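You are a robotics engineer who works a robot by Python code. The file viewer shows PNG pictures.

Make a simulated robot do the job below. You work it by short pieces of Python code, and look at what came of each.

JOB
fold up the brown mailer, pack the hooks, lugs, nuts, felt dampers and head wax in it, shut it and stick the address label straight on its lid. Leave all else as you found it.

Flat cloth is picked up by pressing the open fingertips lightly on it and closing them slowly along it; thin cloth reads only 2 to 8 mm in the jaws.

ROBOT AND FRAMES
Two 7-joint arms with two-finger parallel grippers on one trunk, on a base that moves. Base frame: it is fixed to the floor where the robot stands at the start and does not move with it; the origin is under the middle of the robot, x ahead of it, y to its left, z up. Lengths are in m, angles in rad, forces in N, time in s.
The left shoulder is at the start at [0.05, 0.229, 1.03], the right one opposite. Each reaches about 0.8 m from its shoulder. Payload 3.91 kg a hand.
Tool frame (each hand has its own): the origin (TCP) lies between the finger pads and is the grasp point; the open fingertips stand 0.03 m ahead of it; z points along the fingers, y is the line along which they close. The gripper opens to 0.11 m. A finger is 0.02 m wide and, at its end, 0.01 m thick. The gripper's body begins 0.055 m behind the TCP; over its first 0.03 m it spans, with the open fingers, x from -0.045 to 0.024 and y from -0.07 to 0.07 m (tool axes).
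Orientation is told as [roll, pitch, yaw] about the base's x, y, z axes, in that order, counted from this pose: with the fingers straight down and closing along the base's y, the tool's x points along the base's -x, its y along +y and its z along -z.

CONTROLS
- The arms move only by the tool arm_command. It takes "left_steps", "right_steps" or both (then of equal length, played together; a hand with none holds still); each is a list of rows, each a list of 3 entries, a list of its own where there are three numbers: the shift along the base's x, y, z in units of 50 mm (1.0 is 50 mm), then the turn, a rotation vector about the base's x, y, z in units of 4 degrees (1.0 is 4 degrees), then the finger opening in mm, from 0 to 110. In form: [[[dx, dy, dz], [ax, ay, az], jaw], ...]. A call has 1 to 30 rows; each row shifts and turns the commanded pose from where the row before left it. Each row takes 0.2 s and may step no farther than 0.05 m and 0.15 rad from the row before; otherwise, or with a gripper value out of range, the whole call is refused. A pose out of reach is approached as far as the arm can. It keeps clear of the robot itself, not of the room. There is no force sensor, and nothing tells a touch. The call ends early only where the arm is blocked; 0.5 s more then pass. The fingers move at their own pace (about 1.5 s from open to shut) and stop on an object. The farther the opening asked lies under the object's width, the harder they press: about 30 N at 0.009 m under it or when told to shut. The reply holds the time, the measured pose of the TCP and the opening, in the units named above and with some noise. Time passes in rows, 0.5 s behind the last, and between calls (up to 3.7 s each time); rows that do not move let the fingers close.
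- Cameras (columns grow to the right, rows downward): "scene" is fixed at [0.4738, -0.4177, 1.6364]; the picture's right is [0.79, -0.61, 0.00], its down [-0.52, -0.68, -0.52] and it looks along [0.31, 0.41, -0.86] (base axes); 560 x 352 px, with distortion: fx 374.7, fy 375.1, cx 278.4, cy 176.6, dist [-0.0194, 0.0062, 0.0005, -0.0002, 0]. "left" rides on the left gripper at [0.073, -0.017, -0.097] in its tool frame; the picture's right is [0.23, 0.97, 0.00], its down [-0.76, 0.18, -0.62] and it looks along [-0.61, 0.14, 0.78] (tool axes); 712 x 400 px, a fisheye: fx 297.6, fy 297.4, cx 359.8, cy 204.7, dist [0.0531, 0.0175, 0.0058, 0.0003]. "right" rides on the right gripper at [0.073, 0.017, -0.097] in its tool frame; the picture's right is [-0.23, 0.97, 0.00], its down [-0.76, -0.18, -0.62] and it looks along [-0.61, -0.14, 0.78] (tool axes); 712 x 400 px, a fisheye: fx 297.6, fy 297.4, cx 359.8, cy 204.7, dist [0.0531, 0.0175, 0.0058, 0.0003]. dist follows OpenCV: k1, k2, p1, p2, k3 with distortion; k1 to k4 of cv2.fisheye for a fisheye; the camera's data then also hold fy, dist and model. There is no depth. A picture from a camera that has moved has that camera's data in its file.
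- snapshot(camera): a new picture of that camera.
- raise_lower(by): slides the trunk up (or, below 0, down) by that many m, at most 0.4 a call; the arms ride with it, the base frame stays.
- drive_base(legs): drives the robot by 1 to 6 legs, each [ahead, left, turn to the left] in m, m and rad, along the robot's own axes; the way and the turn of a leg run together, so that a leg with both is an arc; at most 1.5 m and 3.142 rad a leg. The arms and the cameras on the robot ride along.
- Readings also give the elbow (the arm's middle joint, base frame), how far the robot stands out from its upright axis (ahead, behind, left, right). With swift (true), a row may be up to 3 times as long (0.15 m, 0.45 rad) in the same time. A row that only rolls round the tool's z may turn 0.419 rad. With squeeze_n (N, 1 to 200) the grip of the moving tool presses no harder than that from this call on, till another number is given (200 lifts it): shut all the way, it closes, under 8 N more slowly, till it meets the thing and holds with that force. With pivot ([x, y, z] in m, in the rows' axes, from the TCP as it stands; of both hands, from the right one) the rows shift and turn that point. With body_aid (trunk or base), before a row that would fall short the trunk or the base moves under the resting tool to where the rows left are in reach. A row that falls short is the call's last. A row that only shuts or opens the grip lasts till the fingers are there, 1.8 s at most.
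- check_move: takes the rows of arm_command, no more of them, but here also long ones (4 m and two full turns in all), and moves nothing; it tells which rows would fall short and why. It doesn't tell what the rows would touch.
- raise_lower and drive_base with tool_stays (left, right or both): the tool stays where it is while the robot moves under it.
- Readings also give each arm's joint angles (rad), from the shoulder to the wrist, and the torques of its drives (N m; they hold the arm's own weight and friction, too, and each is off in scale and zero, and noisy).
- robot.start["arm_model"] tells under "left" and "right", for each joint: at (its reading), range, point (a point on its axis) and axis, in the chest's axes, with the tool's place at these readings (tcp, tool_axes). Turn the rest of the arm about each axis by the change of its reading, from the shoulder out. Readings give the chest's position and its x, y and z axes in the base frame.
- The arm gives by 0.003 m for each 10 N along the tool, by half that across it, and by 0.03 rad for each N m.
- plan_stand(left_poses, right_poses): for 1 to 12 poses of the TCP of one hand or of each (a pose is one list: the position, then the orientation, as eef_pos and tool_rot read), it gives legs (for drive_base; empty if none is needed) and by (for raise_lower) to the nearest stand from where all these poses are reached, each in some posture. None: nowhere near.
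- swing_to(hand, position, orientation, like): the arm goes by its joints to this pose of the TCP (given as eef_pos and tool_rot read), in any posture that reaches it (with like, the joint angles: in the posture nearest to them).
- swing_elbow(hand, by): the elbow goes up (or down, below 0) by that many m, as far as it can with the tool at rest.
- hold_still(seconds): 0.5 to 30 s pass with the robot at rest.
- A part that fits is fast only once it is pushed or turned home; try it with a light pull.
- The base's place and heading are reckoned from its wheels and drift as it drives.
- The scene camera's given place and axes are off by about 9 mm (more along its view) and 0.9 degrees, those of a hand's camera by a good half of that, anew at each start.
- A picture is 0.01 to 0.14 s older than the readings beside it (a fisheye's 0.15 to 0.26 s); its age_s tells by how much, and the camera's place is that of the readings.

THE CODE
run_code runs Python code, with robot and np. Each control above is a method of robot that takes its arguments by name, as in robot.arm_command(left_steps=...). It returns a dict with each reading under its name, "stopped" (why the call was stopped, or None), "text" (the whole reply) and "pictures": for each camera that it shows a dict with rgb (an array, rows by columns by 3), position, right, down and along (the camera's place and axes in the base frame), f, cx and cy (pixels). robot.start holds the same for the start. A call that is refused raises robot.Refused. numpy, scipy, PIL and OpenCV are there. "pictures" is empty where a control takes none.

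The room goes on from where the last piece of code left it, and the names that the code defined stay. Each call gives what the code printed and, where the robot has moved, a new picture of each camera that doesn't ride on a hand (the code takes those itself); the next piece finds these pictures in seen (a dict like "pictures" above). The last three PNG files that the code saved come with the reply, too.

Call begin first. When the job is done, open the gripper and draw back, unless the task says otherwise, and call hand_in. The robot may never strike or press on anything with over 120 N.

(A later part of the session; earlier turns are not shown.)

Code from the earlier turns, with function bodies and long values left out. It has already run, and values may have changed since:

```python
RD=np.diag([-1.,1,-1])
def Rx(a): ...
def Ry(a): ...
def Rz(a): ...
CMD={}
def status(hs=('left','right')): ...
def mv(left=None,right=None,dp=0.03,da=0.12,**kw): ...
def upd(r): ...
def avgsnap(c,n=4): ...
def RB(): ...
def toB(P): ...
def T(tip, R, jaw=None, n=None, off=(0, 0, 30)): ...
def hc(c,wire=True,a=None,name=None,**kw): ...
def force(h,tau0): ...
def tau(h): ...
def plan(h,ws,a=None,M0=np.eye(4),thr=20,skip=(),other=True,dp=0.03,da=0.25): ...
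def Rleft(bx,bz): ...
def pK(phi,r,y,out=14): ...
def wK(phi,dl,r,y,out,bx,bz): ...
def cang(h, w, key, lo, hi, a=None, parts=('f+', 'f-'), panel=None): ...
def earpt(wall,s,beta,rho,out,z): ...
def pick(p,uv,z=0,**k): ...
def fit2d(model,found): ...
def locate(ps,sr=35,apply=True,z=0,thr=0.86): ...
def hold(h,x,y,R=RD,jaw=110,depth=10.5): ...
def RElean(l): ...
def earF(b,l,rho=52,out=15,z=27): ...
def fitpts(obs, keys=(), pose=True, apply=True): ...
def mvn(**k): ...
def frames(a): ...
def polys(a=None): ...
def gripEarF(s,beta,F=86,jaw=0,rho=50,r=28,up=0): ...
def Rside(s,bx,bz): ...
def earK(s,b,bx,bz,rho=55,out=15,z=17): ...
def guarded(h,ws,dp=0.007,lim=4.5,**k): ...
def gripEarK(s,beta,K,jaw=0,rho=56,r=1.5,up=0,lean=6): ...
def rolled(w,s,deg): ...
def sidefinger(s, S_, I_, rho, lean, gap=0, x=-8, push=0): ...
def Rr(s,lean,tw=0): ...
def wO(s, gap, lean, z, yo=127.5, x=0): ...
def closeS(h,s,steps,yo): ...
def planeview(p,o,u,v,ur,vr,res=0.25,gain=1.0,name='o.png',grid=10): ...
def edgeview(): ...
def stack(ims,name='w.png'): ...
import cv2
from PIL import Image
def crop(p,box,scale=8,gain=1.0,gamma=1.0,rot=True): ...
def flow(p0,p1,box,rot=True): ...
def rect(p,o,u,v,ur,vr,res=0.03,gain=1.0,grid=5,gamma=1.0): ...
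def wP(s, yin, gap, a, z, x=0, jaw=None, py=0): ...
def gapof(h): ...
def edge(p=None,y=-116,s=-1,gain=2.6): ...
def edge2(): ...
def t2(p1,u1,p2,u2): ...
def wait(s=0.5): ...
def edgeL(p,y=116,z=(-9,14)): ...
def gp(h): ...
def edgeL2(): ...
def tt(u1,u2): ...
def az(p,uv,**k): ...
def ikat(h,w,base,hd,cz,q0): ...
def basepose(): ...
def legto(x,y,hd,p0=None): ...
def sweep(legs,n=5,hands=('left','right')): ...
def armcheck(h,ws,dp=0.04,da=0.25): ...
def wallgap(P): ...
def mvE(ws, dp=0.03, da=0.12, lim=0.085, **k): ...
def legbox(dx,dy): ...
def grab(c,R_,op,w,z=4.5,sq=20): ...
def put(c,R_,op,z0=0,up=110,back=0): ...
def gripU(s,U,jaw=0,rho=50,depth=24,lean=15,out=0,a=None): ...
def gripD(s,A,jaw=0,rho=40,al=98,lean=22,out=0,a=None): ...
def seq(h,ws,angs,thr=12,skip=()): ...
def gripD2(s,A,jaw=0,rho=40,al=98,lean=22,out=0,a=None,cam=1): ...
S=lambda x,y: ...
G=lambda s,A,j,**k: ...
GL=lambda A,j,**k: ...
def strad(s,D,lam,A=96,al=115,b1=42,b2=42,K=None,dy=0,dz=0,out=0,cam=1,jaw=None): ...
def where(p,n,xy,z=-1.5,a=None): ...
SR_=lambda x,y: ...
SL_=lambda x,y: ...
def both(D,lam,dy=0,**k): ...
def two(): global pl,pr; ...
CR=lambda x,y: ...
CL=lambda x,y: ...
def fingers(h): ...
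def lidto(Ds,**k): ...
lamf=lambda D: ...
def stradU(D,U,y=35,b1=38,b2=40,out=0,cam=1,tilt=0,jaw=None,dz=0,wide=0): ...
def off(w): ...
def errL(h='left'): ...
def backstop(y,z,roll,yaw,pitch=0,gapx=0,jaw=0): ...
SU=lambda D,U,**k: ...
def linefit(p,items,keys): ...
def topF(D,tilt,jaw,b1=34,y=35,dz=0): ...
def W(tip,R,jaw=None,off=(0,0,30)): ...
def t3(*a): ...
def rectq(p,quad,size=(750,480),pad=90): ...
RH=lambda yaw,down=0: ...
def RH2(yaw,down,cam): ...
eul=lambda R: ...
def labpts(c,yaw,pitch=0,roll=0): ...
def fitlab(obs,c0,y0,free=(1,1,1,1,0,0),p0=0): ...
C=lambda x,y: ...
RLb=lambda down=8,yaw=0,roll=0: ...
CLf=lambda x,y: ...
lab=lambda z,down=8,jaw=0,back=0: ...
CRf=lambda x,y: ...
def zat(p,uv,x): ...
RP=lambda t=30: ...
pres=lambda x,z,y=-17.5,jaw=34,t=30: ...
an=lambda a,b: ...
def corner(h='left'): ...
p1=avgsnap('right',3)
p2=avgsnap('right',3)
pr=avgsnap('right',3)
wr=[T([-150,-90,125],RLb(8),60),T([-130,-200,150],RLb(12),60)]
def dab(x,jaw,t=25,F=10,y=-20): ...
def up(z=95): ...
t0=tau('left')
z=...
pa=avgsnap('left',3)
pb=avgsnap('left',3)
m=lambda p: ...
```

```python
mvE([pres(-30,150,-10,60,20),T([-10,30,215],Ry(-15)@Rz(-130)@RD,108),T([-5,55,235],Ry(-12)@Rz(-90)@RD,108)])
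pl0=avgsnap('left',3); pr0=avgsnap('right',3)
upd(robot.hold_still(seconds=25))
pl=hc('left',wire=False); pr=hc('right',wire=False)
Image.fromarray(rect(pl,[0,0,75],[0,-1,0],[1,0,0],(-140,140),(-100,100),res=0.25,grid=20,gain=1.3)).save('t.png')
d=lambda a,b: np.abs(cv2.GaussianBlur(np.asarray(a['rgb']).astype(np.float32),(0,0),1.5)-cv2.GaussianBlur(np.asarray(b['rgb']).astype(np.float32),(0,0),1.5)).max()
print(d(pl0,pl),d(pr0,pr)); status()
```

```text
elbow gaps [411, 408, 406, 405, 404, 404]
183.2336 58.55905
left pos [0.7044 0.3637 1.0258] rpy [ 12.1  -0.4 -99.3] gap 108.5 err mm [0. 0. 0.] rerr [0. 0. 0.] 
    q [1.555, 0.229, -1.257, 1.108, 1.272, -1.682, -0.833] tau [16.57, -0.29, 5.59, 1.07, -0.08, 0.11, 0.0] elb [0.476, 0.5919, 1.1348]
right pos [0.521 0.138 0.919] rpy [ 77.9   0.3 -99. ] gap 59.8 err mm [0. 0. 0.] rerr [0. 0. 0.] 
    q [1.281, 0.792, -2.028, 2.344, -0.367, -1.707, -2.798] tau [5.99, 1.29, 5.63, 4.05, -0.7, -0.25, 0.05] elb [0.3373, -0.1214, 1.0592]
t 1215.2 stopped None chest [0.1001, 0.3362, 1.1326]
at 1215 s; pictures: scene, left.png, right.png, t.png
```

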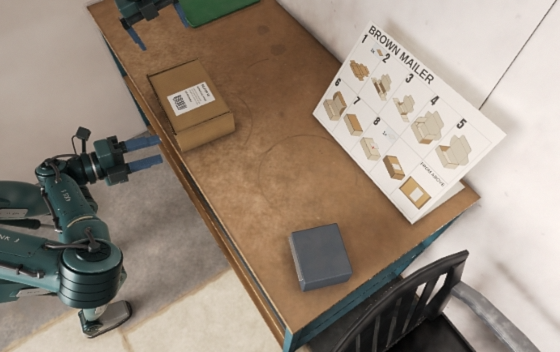

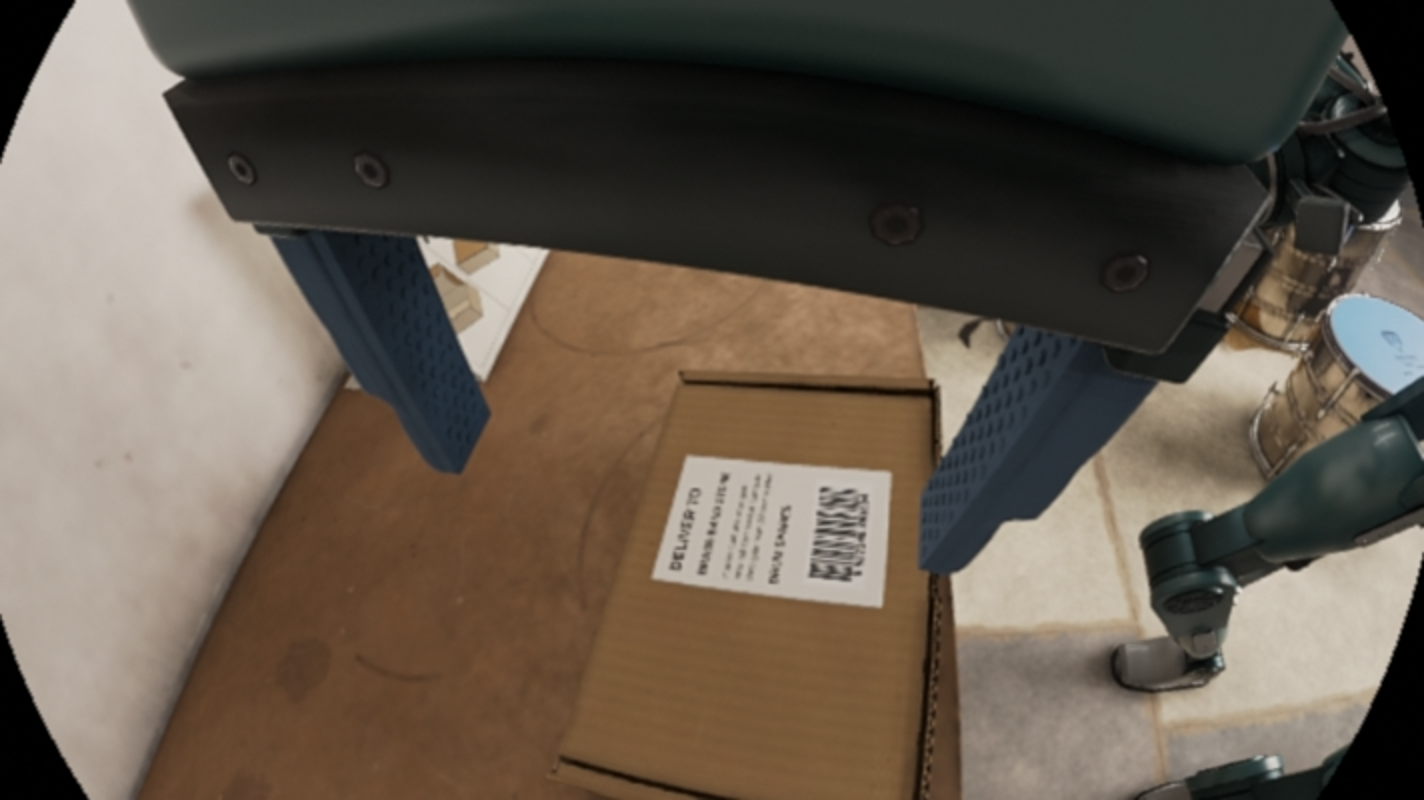

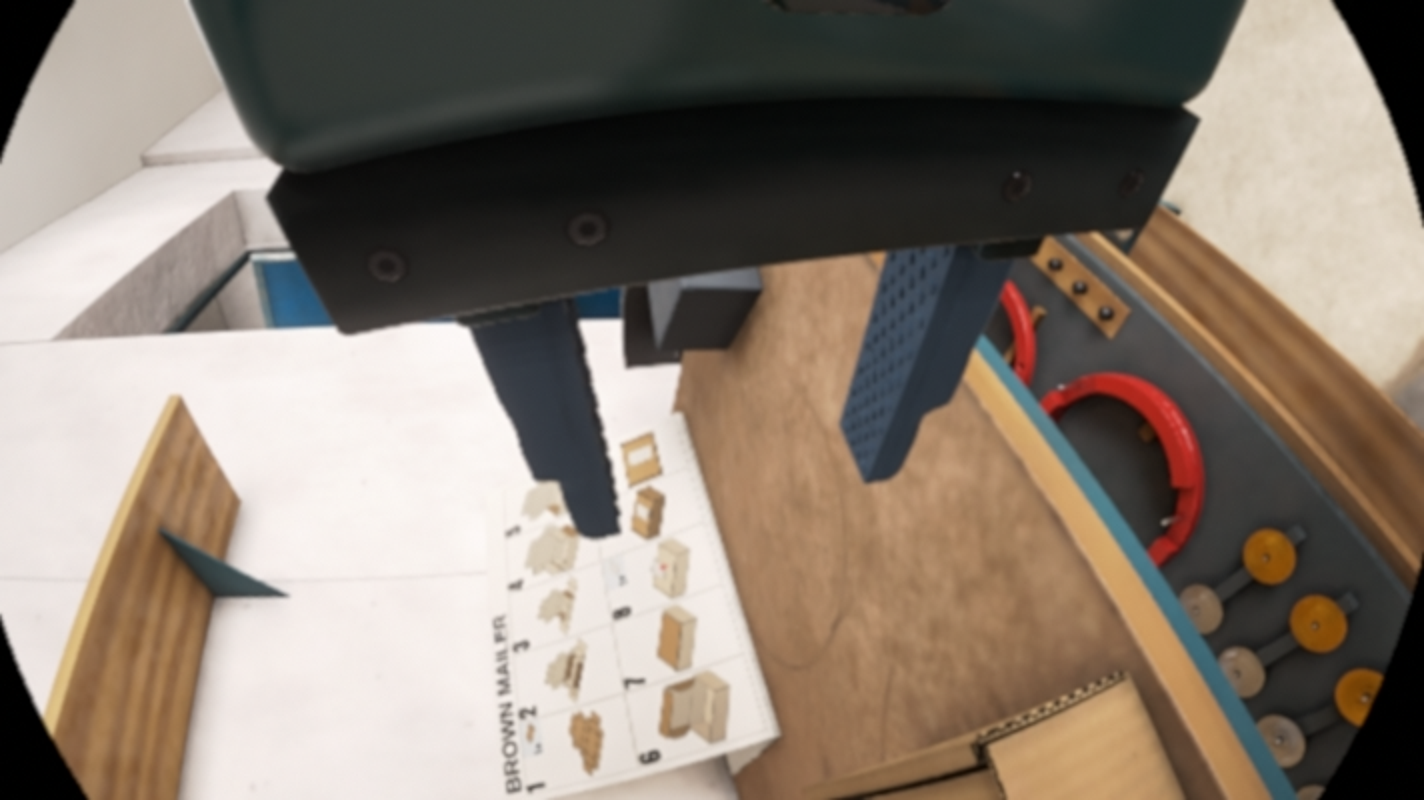

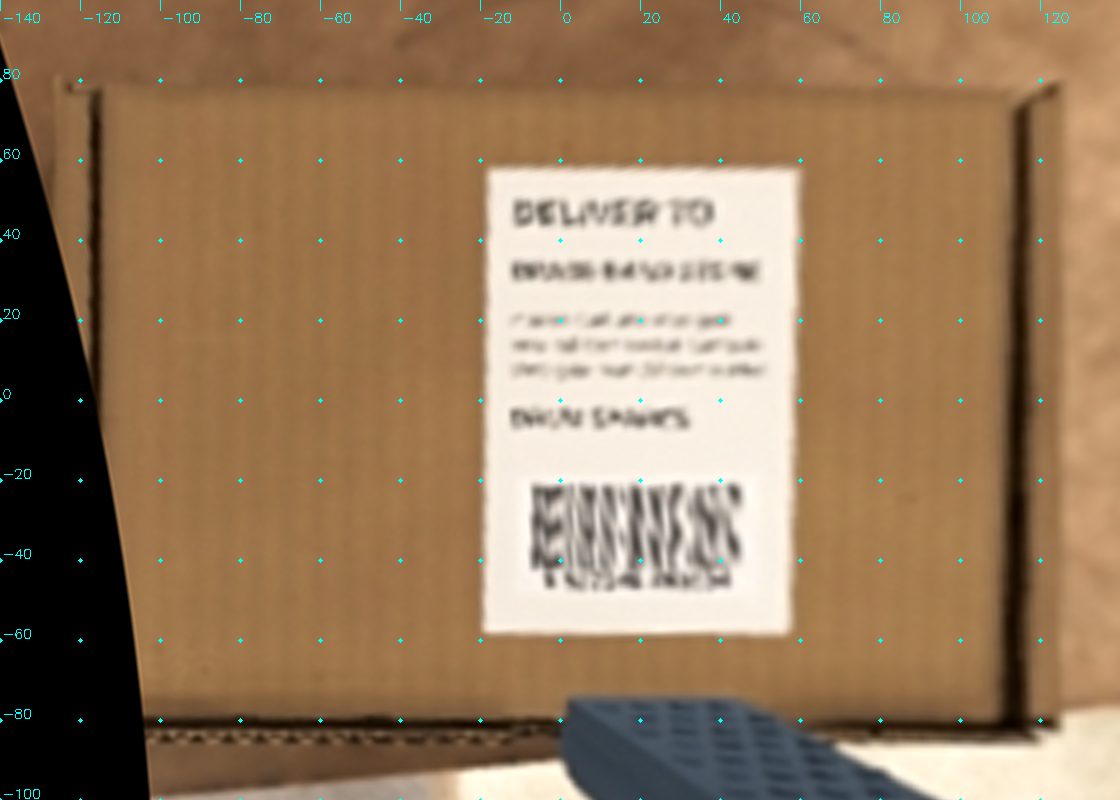

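```python
wl=[T([-40,150,190],Rx(-15)@Ry(-8)@Rz(-90)@RD,108),T([-25,195,105],Rx(-33)@Rz(-90)@RD,108)]
if plan('left',wl): mvE(wl)
upd(robot.hold_still(seconds=1.5))
pl=hc('left',wire=False)
Image.fromarray(rect(pl,[0,124,0],[-1,0,0],[0,0,1],(-110,110),(-15,110),res=0.18,grid=10,gain=1.7)).save('t.png')
```

```text
every row is in reach
elbow gaps [319, 299, 318]
at 1221 s; pictures: scene, left.png, t.png
```

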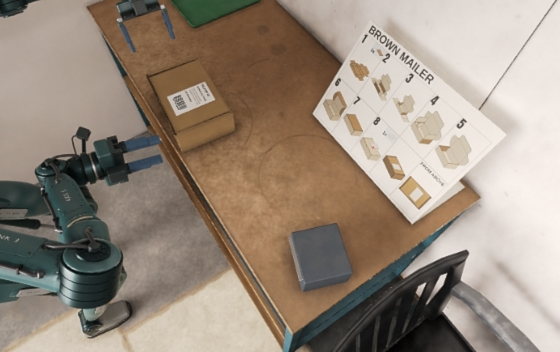

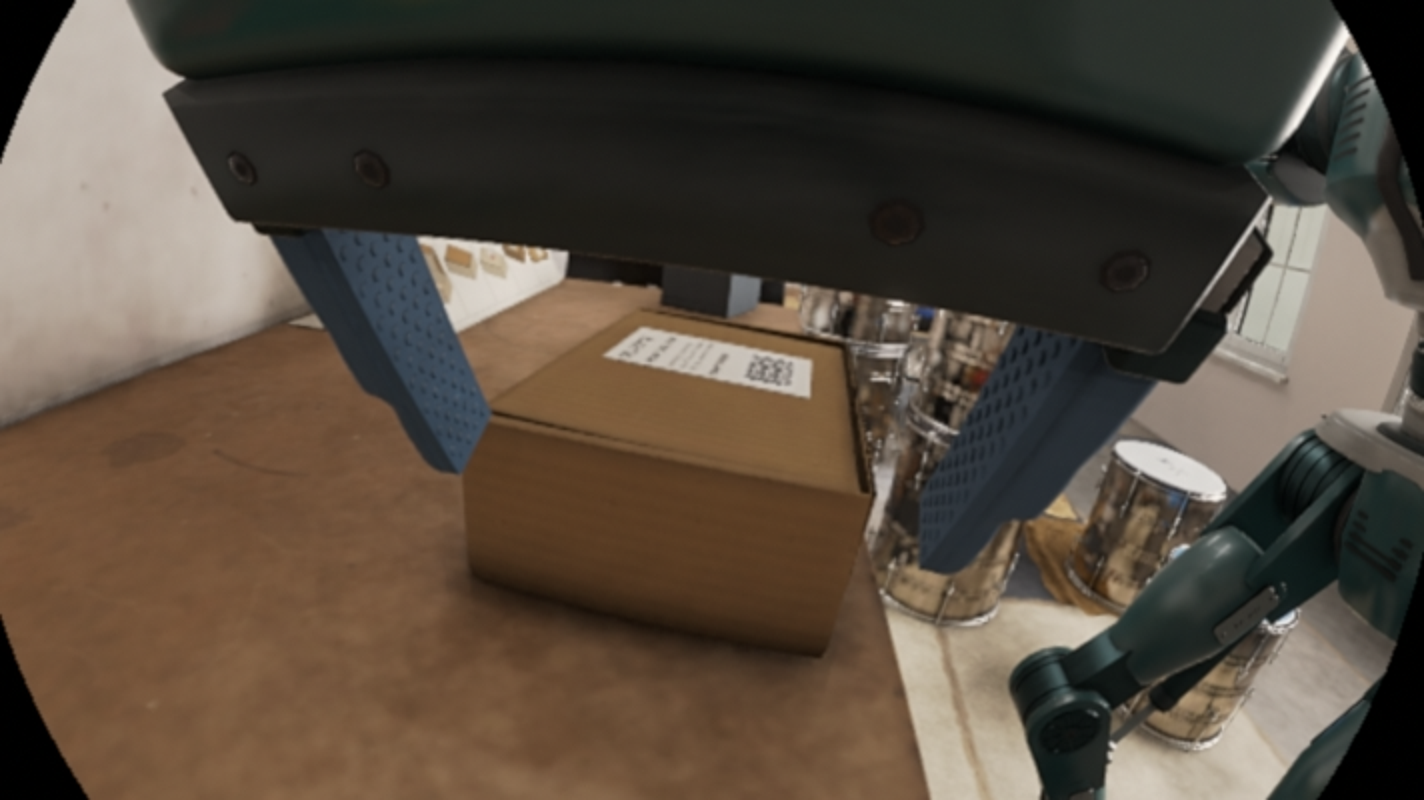

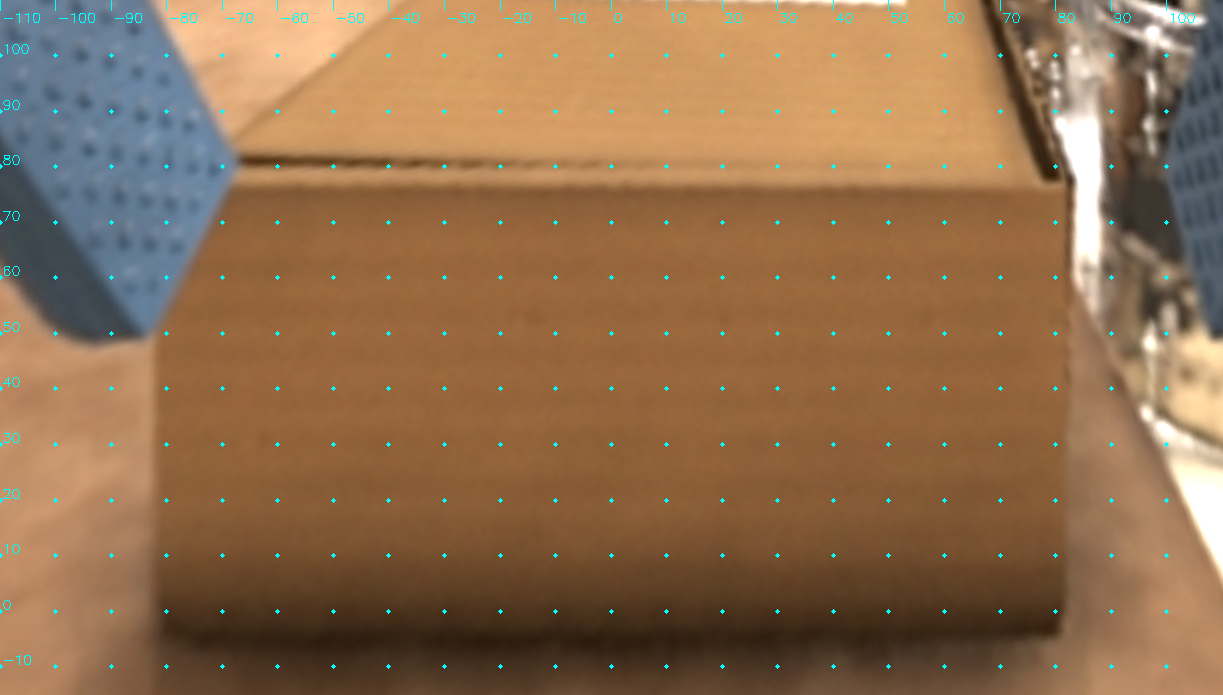

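```python
pl0=pl
upd(robot.hold_still(seconds=30))
pl=avgsnap('left',3)
g=lambda p: cv2.GaussianBlur(np.asarray(p['rgb']).astype(np.float32),(0,0),1.0)[::-1,::-1][150:335,225:445]
print('max change on box',np.abs(g(pl0)-g(pl)).max())
wl=[T([-60,200,200],Rx(-15)@Rz(-90)@RD,108),T([-150,190,235],Rz(-80)@RD,108)]
wr=[T([-150,-260,200],RLb(15),108)]
if plan('left',wl): mvE(wl)
if plan('right',wr): mv(right=wr)
upd(robot.hold_still(seconds=2)); status()
s=avgsnap('scene',3); Image.fromarray(cv2.resize(np.asarray(s['rgb']).astype(np.uint8),None,fx=2.4,fy=2.4,interpolation=cv2.INTER_CUBIC)).save('s.png')
Image.fromarray(cv2.resize(np.asarray(robot.start['pictures']['scene']['rgb']).astype(np.uint8),None,fx=2.4,fy=2.4,interpolation=cv2.INTER_CUBIC)).save('s0.png')
```

```text
max change on box 30.31514
every row is in reach
elbow gaps [294, 265, 253]
1 [-143. -239.  183.] ik 0.000 mg 0.01 {} 
2 [-150. -260.  200.] ik 0.031 mg 0.00 {} 
right hand would fall short: row 1 (row 1: joint 4 at its end (1 is at the shoulder); short by 0.027 m and 0.017 rad; the last pose is in reach with the trunk moved by 0.05 m; with body_aid the robot looks for a place from which the rows are in reach)
left pos [0.5913 0.5198 1.0296] rpy [  0.2   0.  -88.8] gap 108.5 err mm [0. 0. 0.] rerr [0. 0. 0.] 
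    q [1.546, 0.777, -1.269, 1.688, 1.583, -1.854, -0.572] tau [13.15, -0.24, 6.32, 0.29, 0.04, -0.07, 0.05] elb [0.4122, 0.7481, 1.1356]
right pos [0.5201 0.1379 0.9201] rpy [ 77.9   0.2 -98.9] gap 59.8 err mm [0. 0. 0.] rerr [0. 0. 0.] 
    q [1.279, 0.792, -2.028, 2.342, -0.368, -1.707, -2.796] tau [6.2, 0.48, 5.66, 4.01, -0.64, -0.36, 0.03] elb [0.3386, -0.116, 1.0611]
t 1256.1 stopped None chest [0.0994, 0.3357, 1.1329]
at 1256 s; pictures: scene, s.png, s0.png
```

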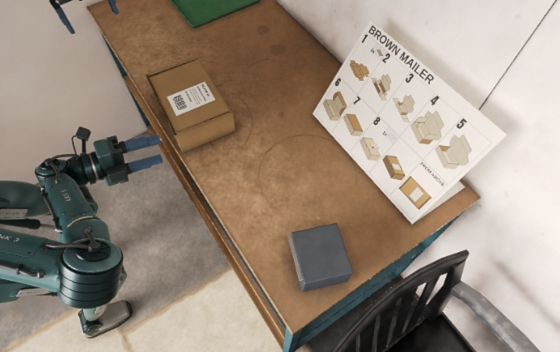

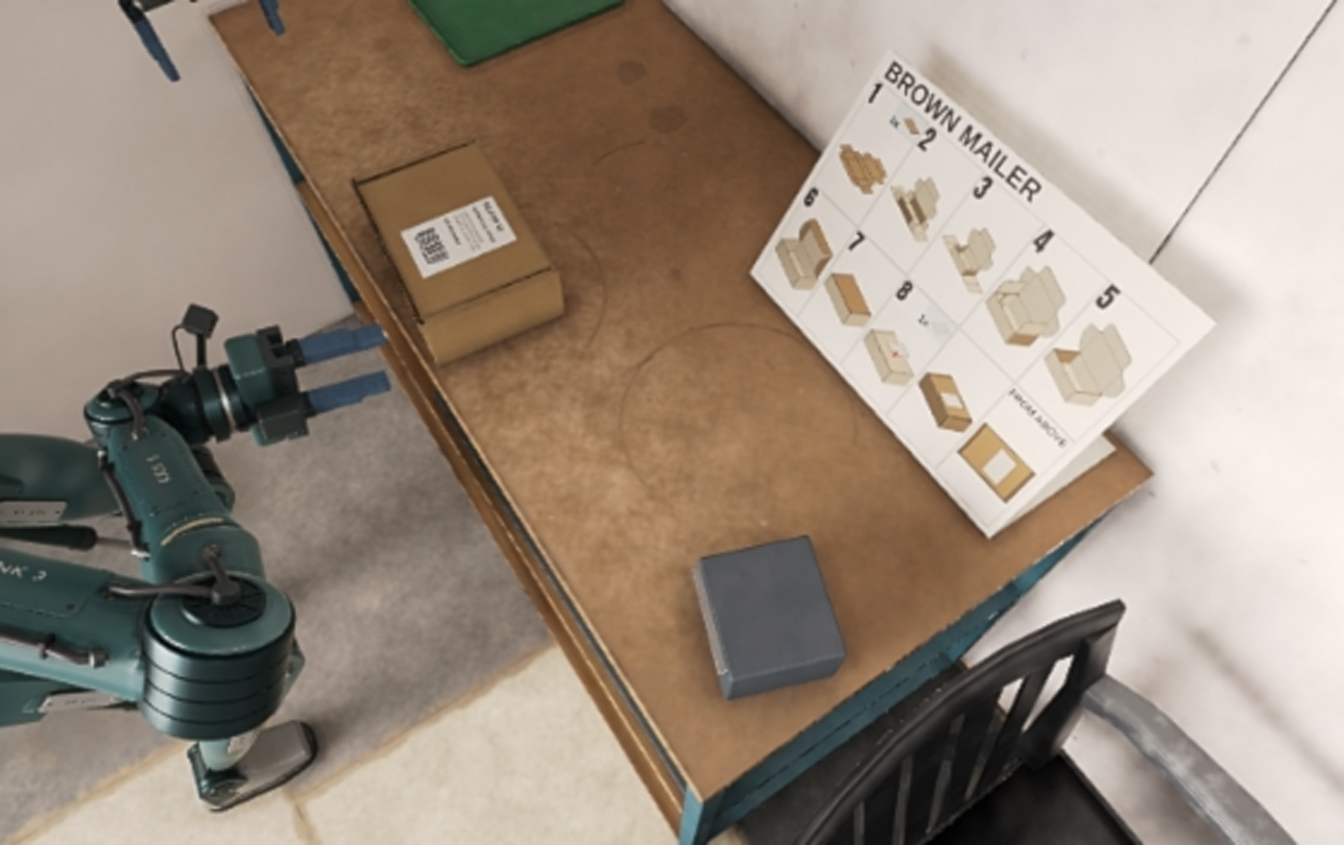

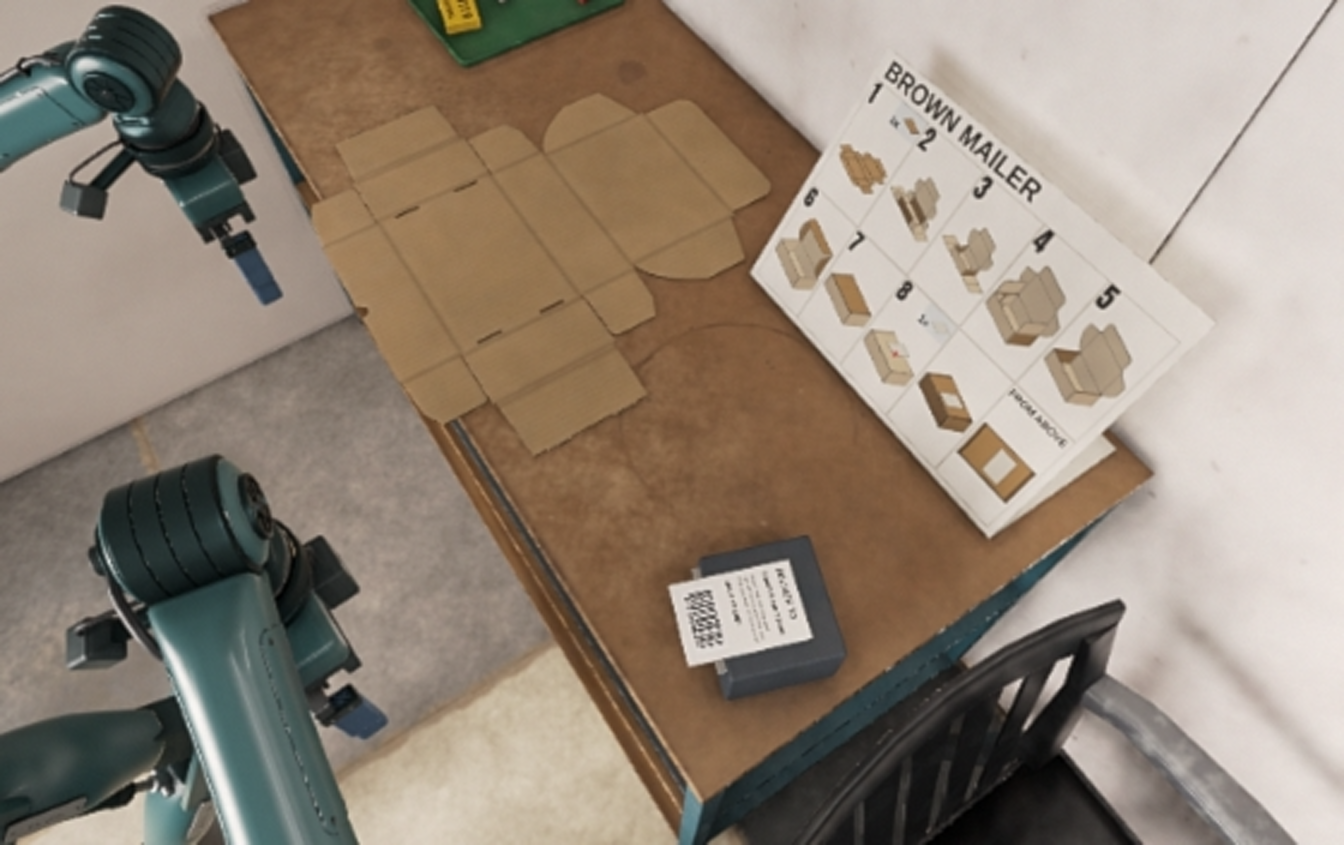

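```python
gr=lambda p: cv2.cvtColor(np.ascontiguousarray(np.asarray(p['rgb'])[::-1,::-1]).astype(np.uint8),cv2.COLOR_RGB2GRAY)
P0=np.float32([[405,198],[406,181],[302,178],[433,246],[411,327],[236,287],[363,158]]).reshape(-1,1,2)
P1,st,_=cv2.calcOpticalFlowPyrLK(gr(pl0),gr(pl),P0,None,winSize=(15,15)); print((P1-P0).reshape(-1,2).round(2))
mv(right=(CMD['right'][0],CMD['right'][1],108,None))
upd(robot.drive_base(legs=[[-0.08,0.0,0.0]])); upd(robot.hold_still(seconds=2)); status()
```

```text
[[ 0.05  0.05]
 [ 0.04  0.09]
 [-0.11  0.02]
 [-0.02  0.01]
 [-0.1   0.03]
 [-0.38 -0.1 ]
 [-0.05 -0.01]]
left pos [0.5114 0.5258 1.0282] rpy [  0.1  -0.1 -88.9] gap 108.5 err mm [0. 0. 0.] rerr [0. 0. 0.] 
    q [1.546, 0.773, -1.269, 1.684, 1.587, -1.855, -0.574] tau [13.15, -0.52, 6.29, 0.34, 0.06, -0.03, 0.03] elb [0.3356, 0.7524, 1.1332]
right pos [0.4418 0.1428 0.9188] rpy [ 77.8   0.2 -98.8] gap 107.8 err mm [0. 0. 0.] rerr [0. 0. 0.] 
    q [1.279, 0.792, -2.028, 2.342, -0.368, -1.707, -2.796] tau [5.88, 0.8, 5.73, 3.82, -0.67, -0.37, 0.01] elb [0.2586, -0.114, 1.0586]
t 1260.3 stopped None chest [0.0207, 0.3413, 1.1327]
at 1260 s; pictures: scene
```

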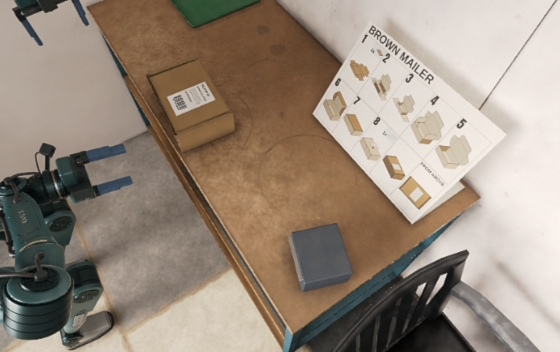

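Request:
hand_in()

```text
Handed in.
```

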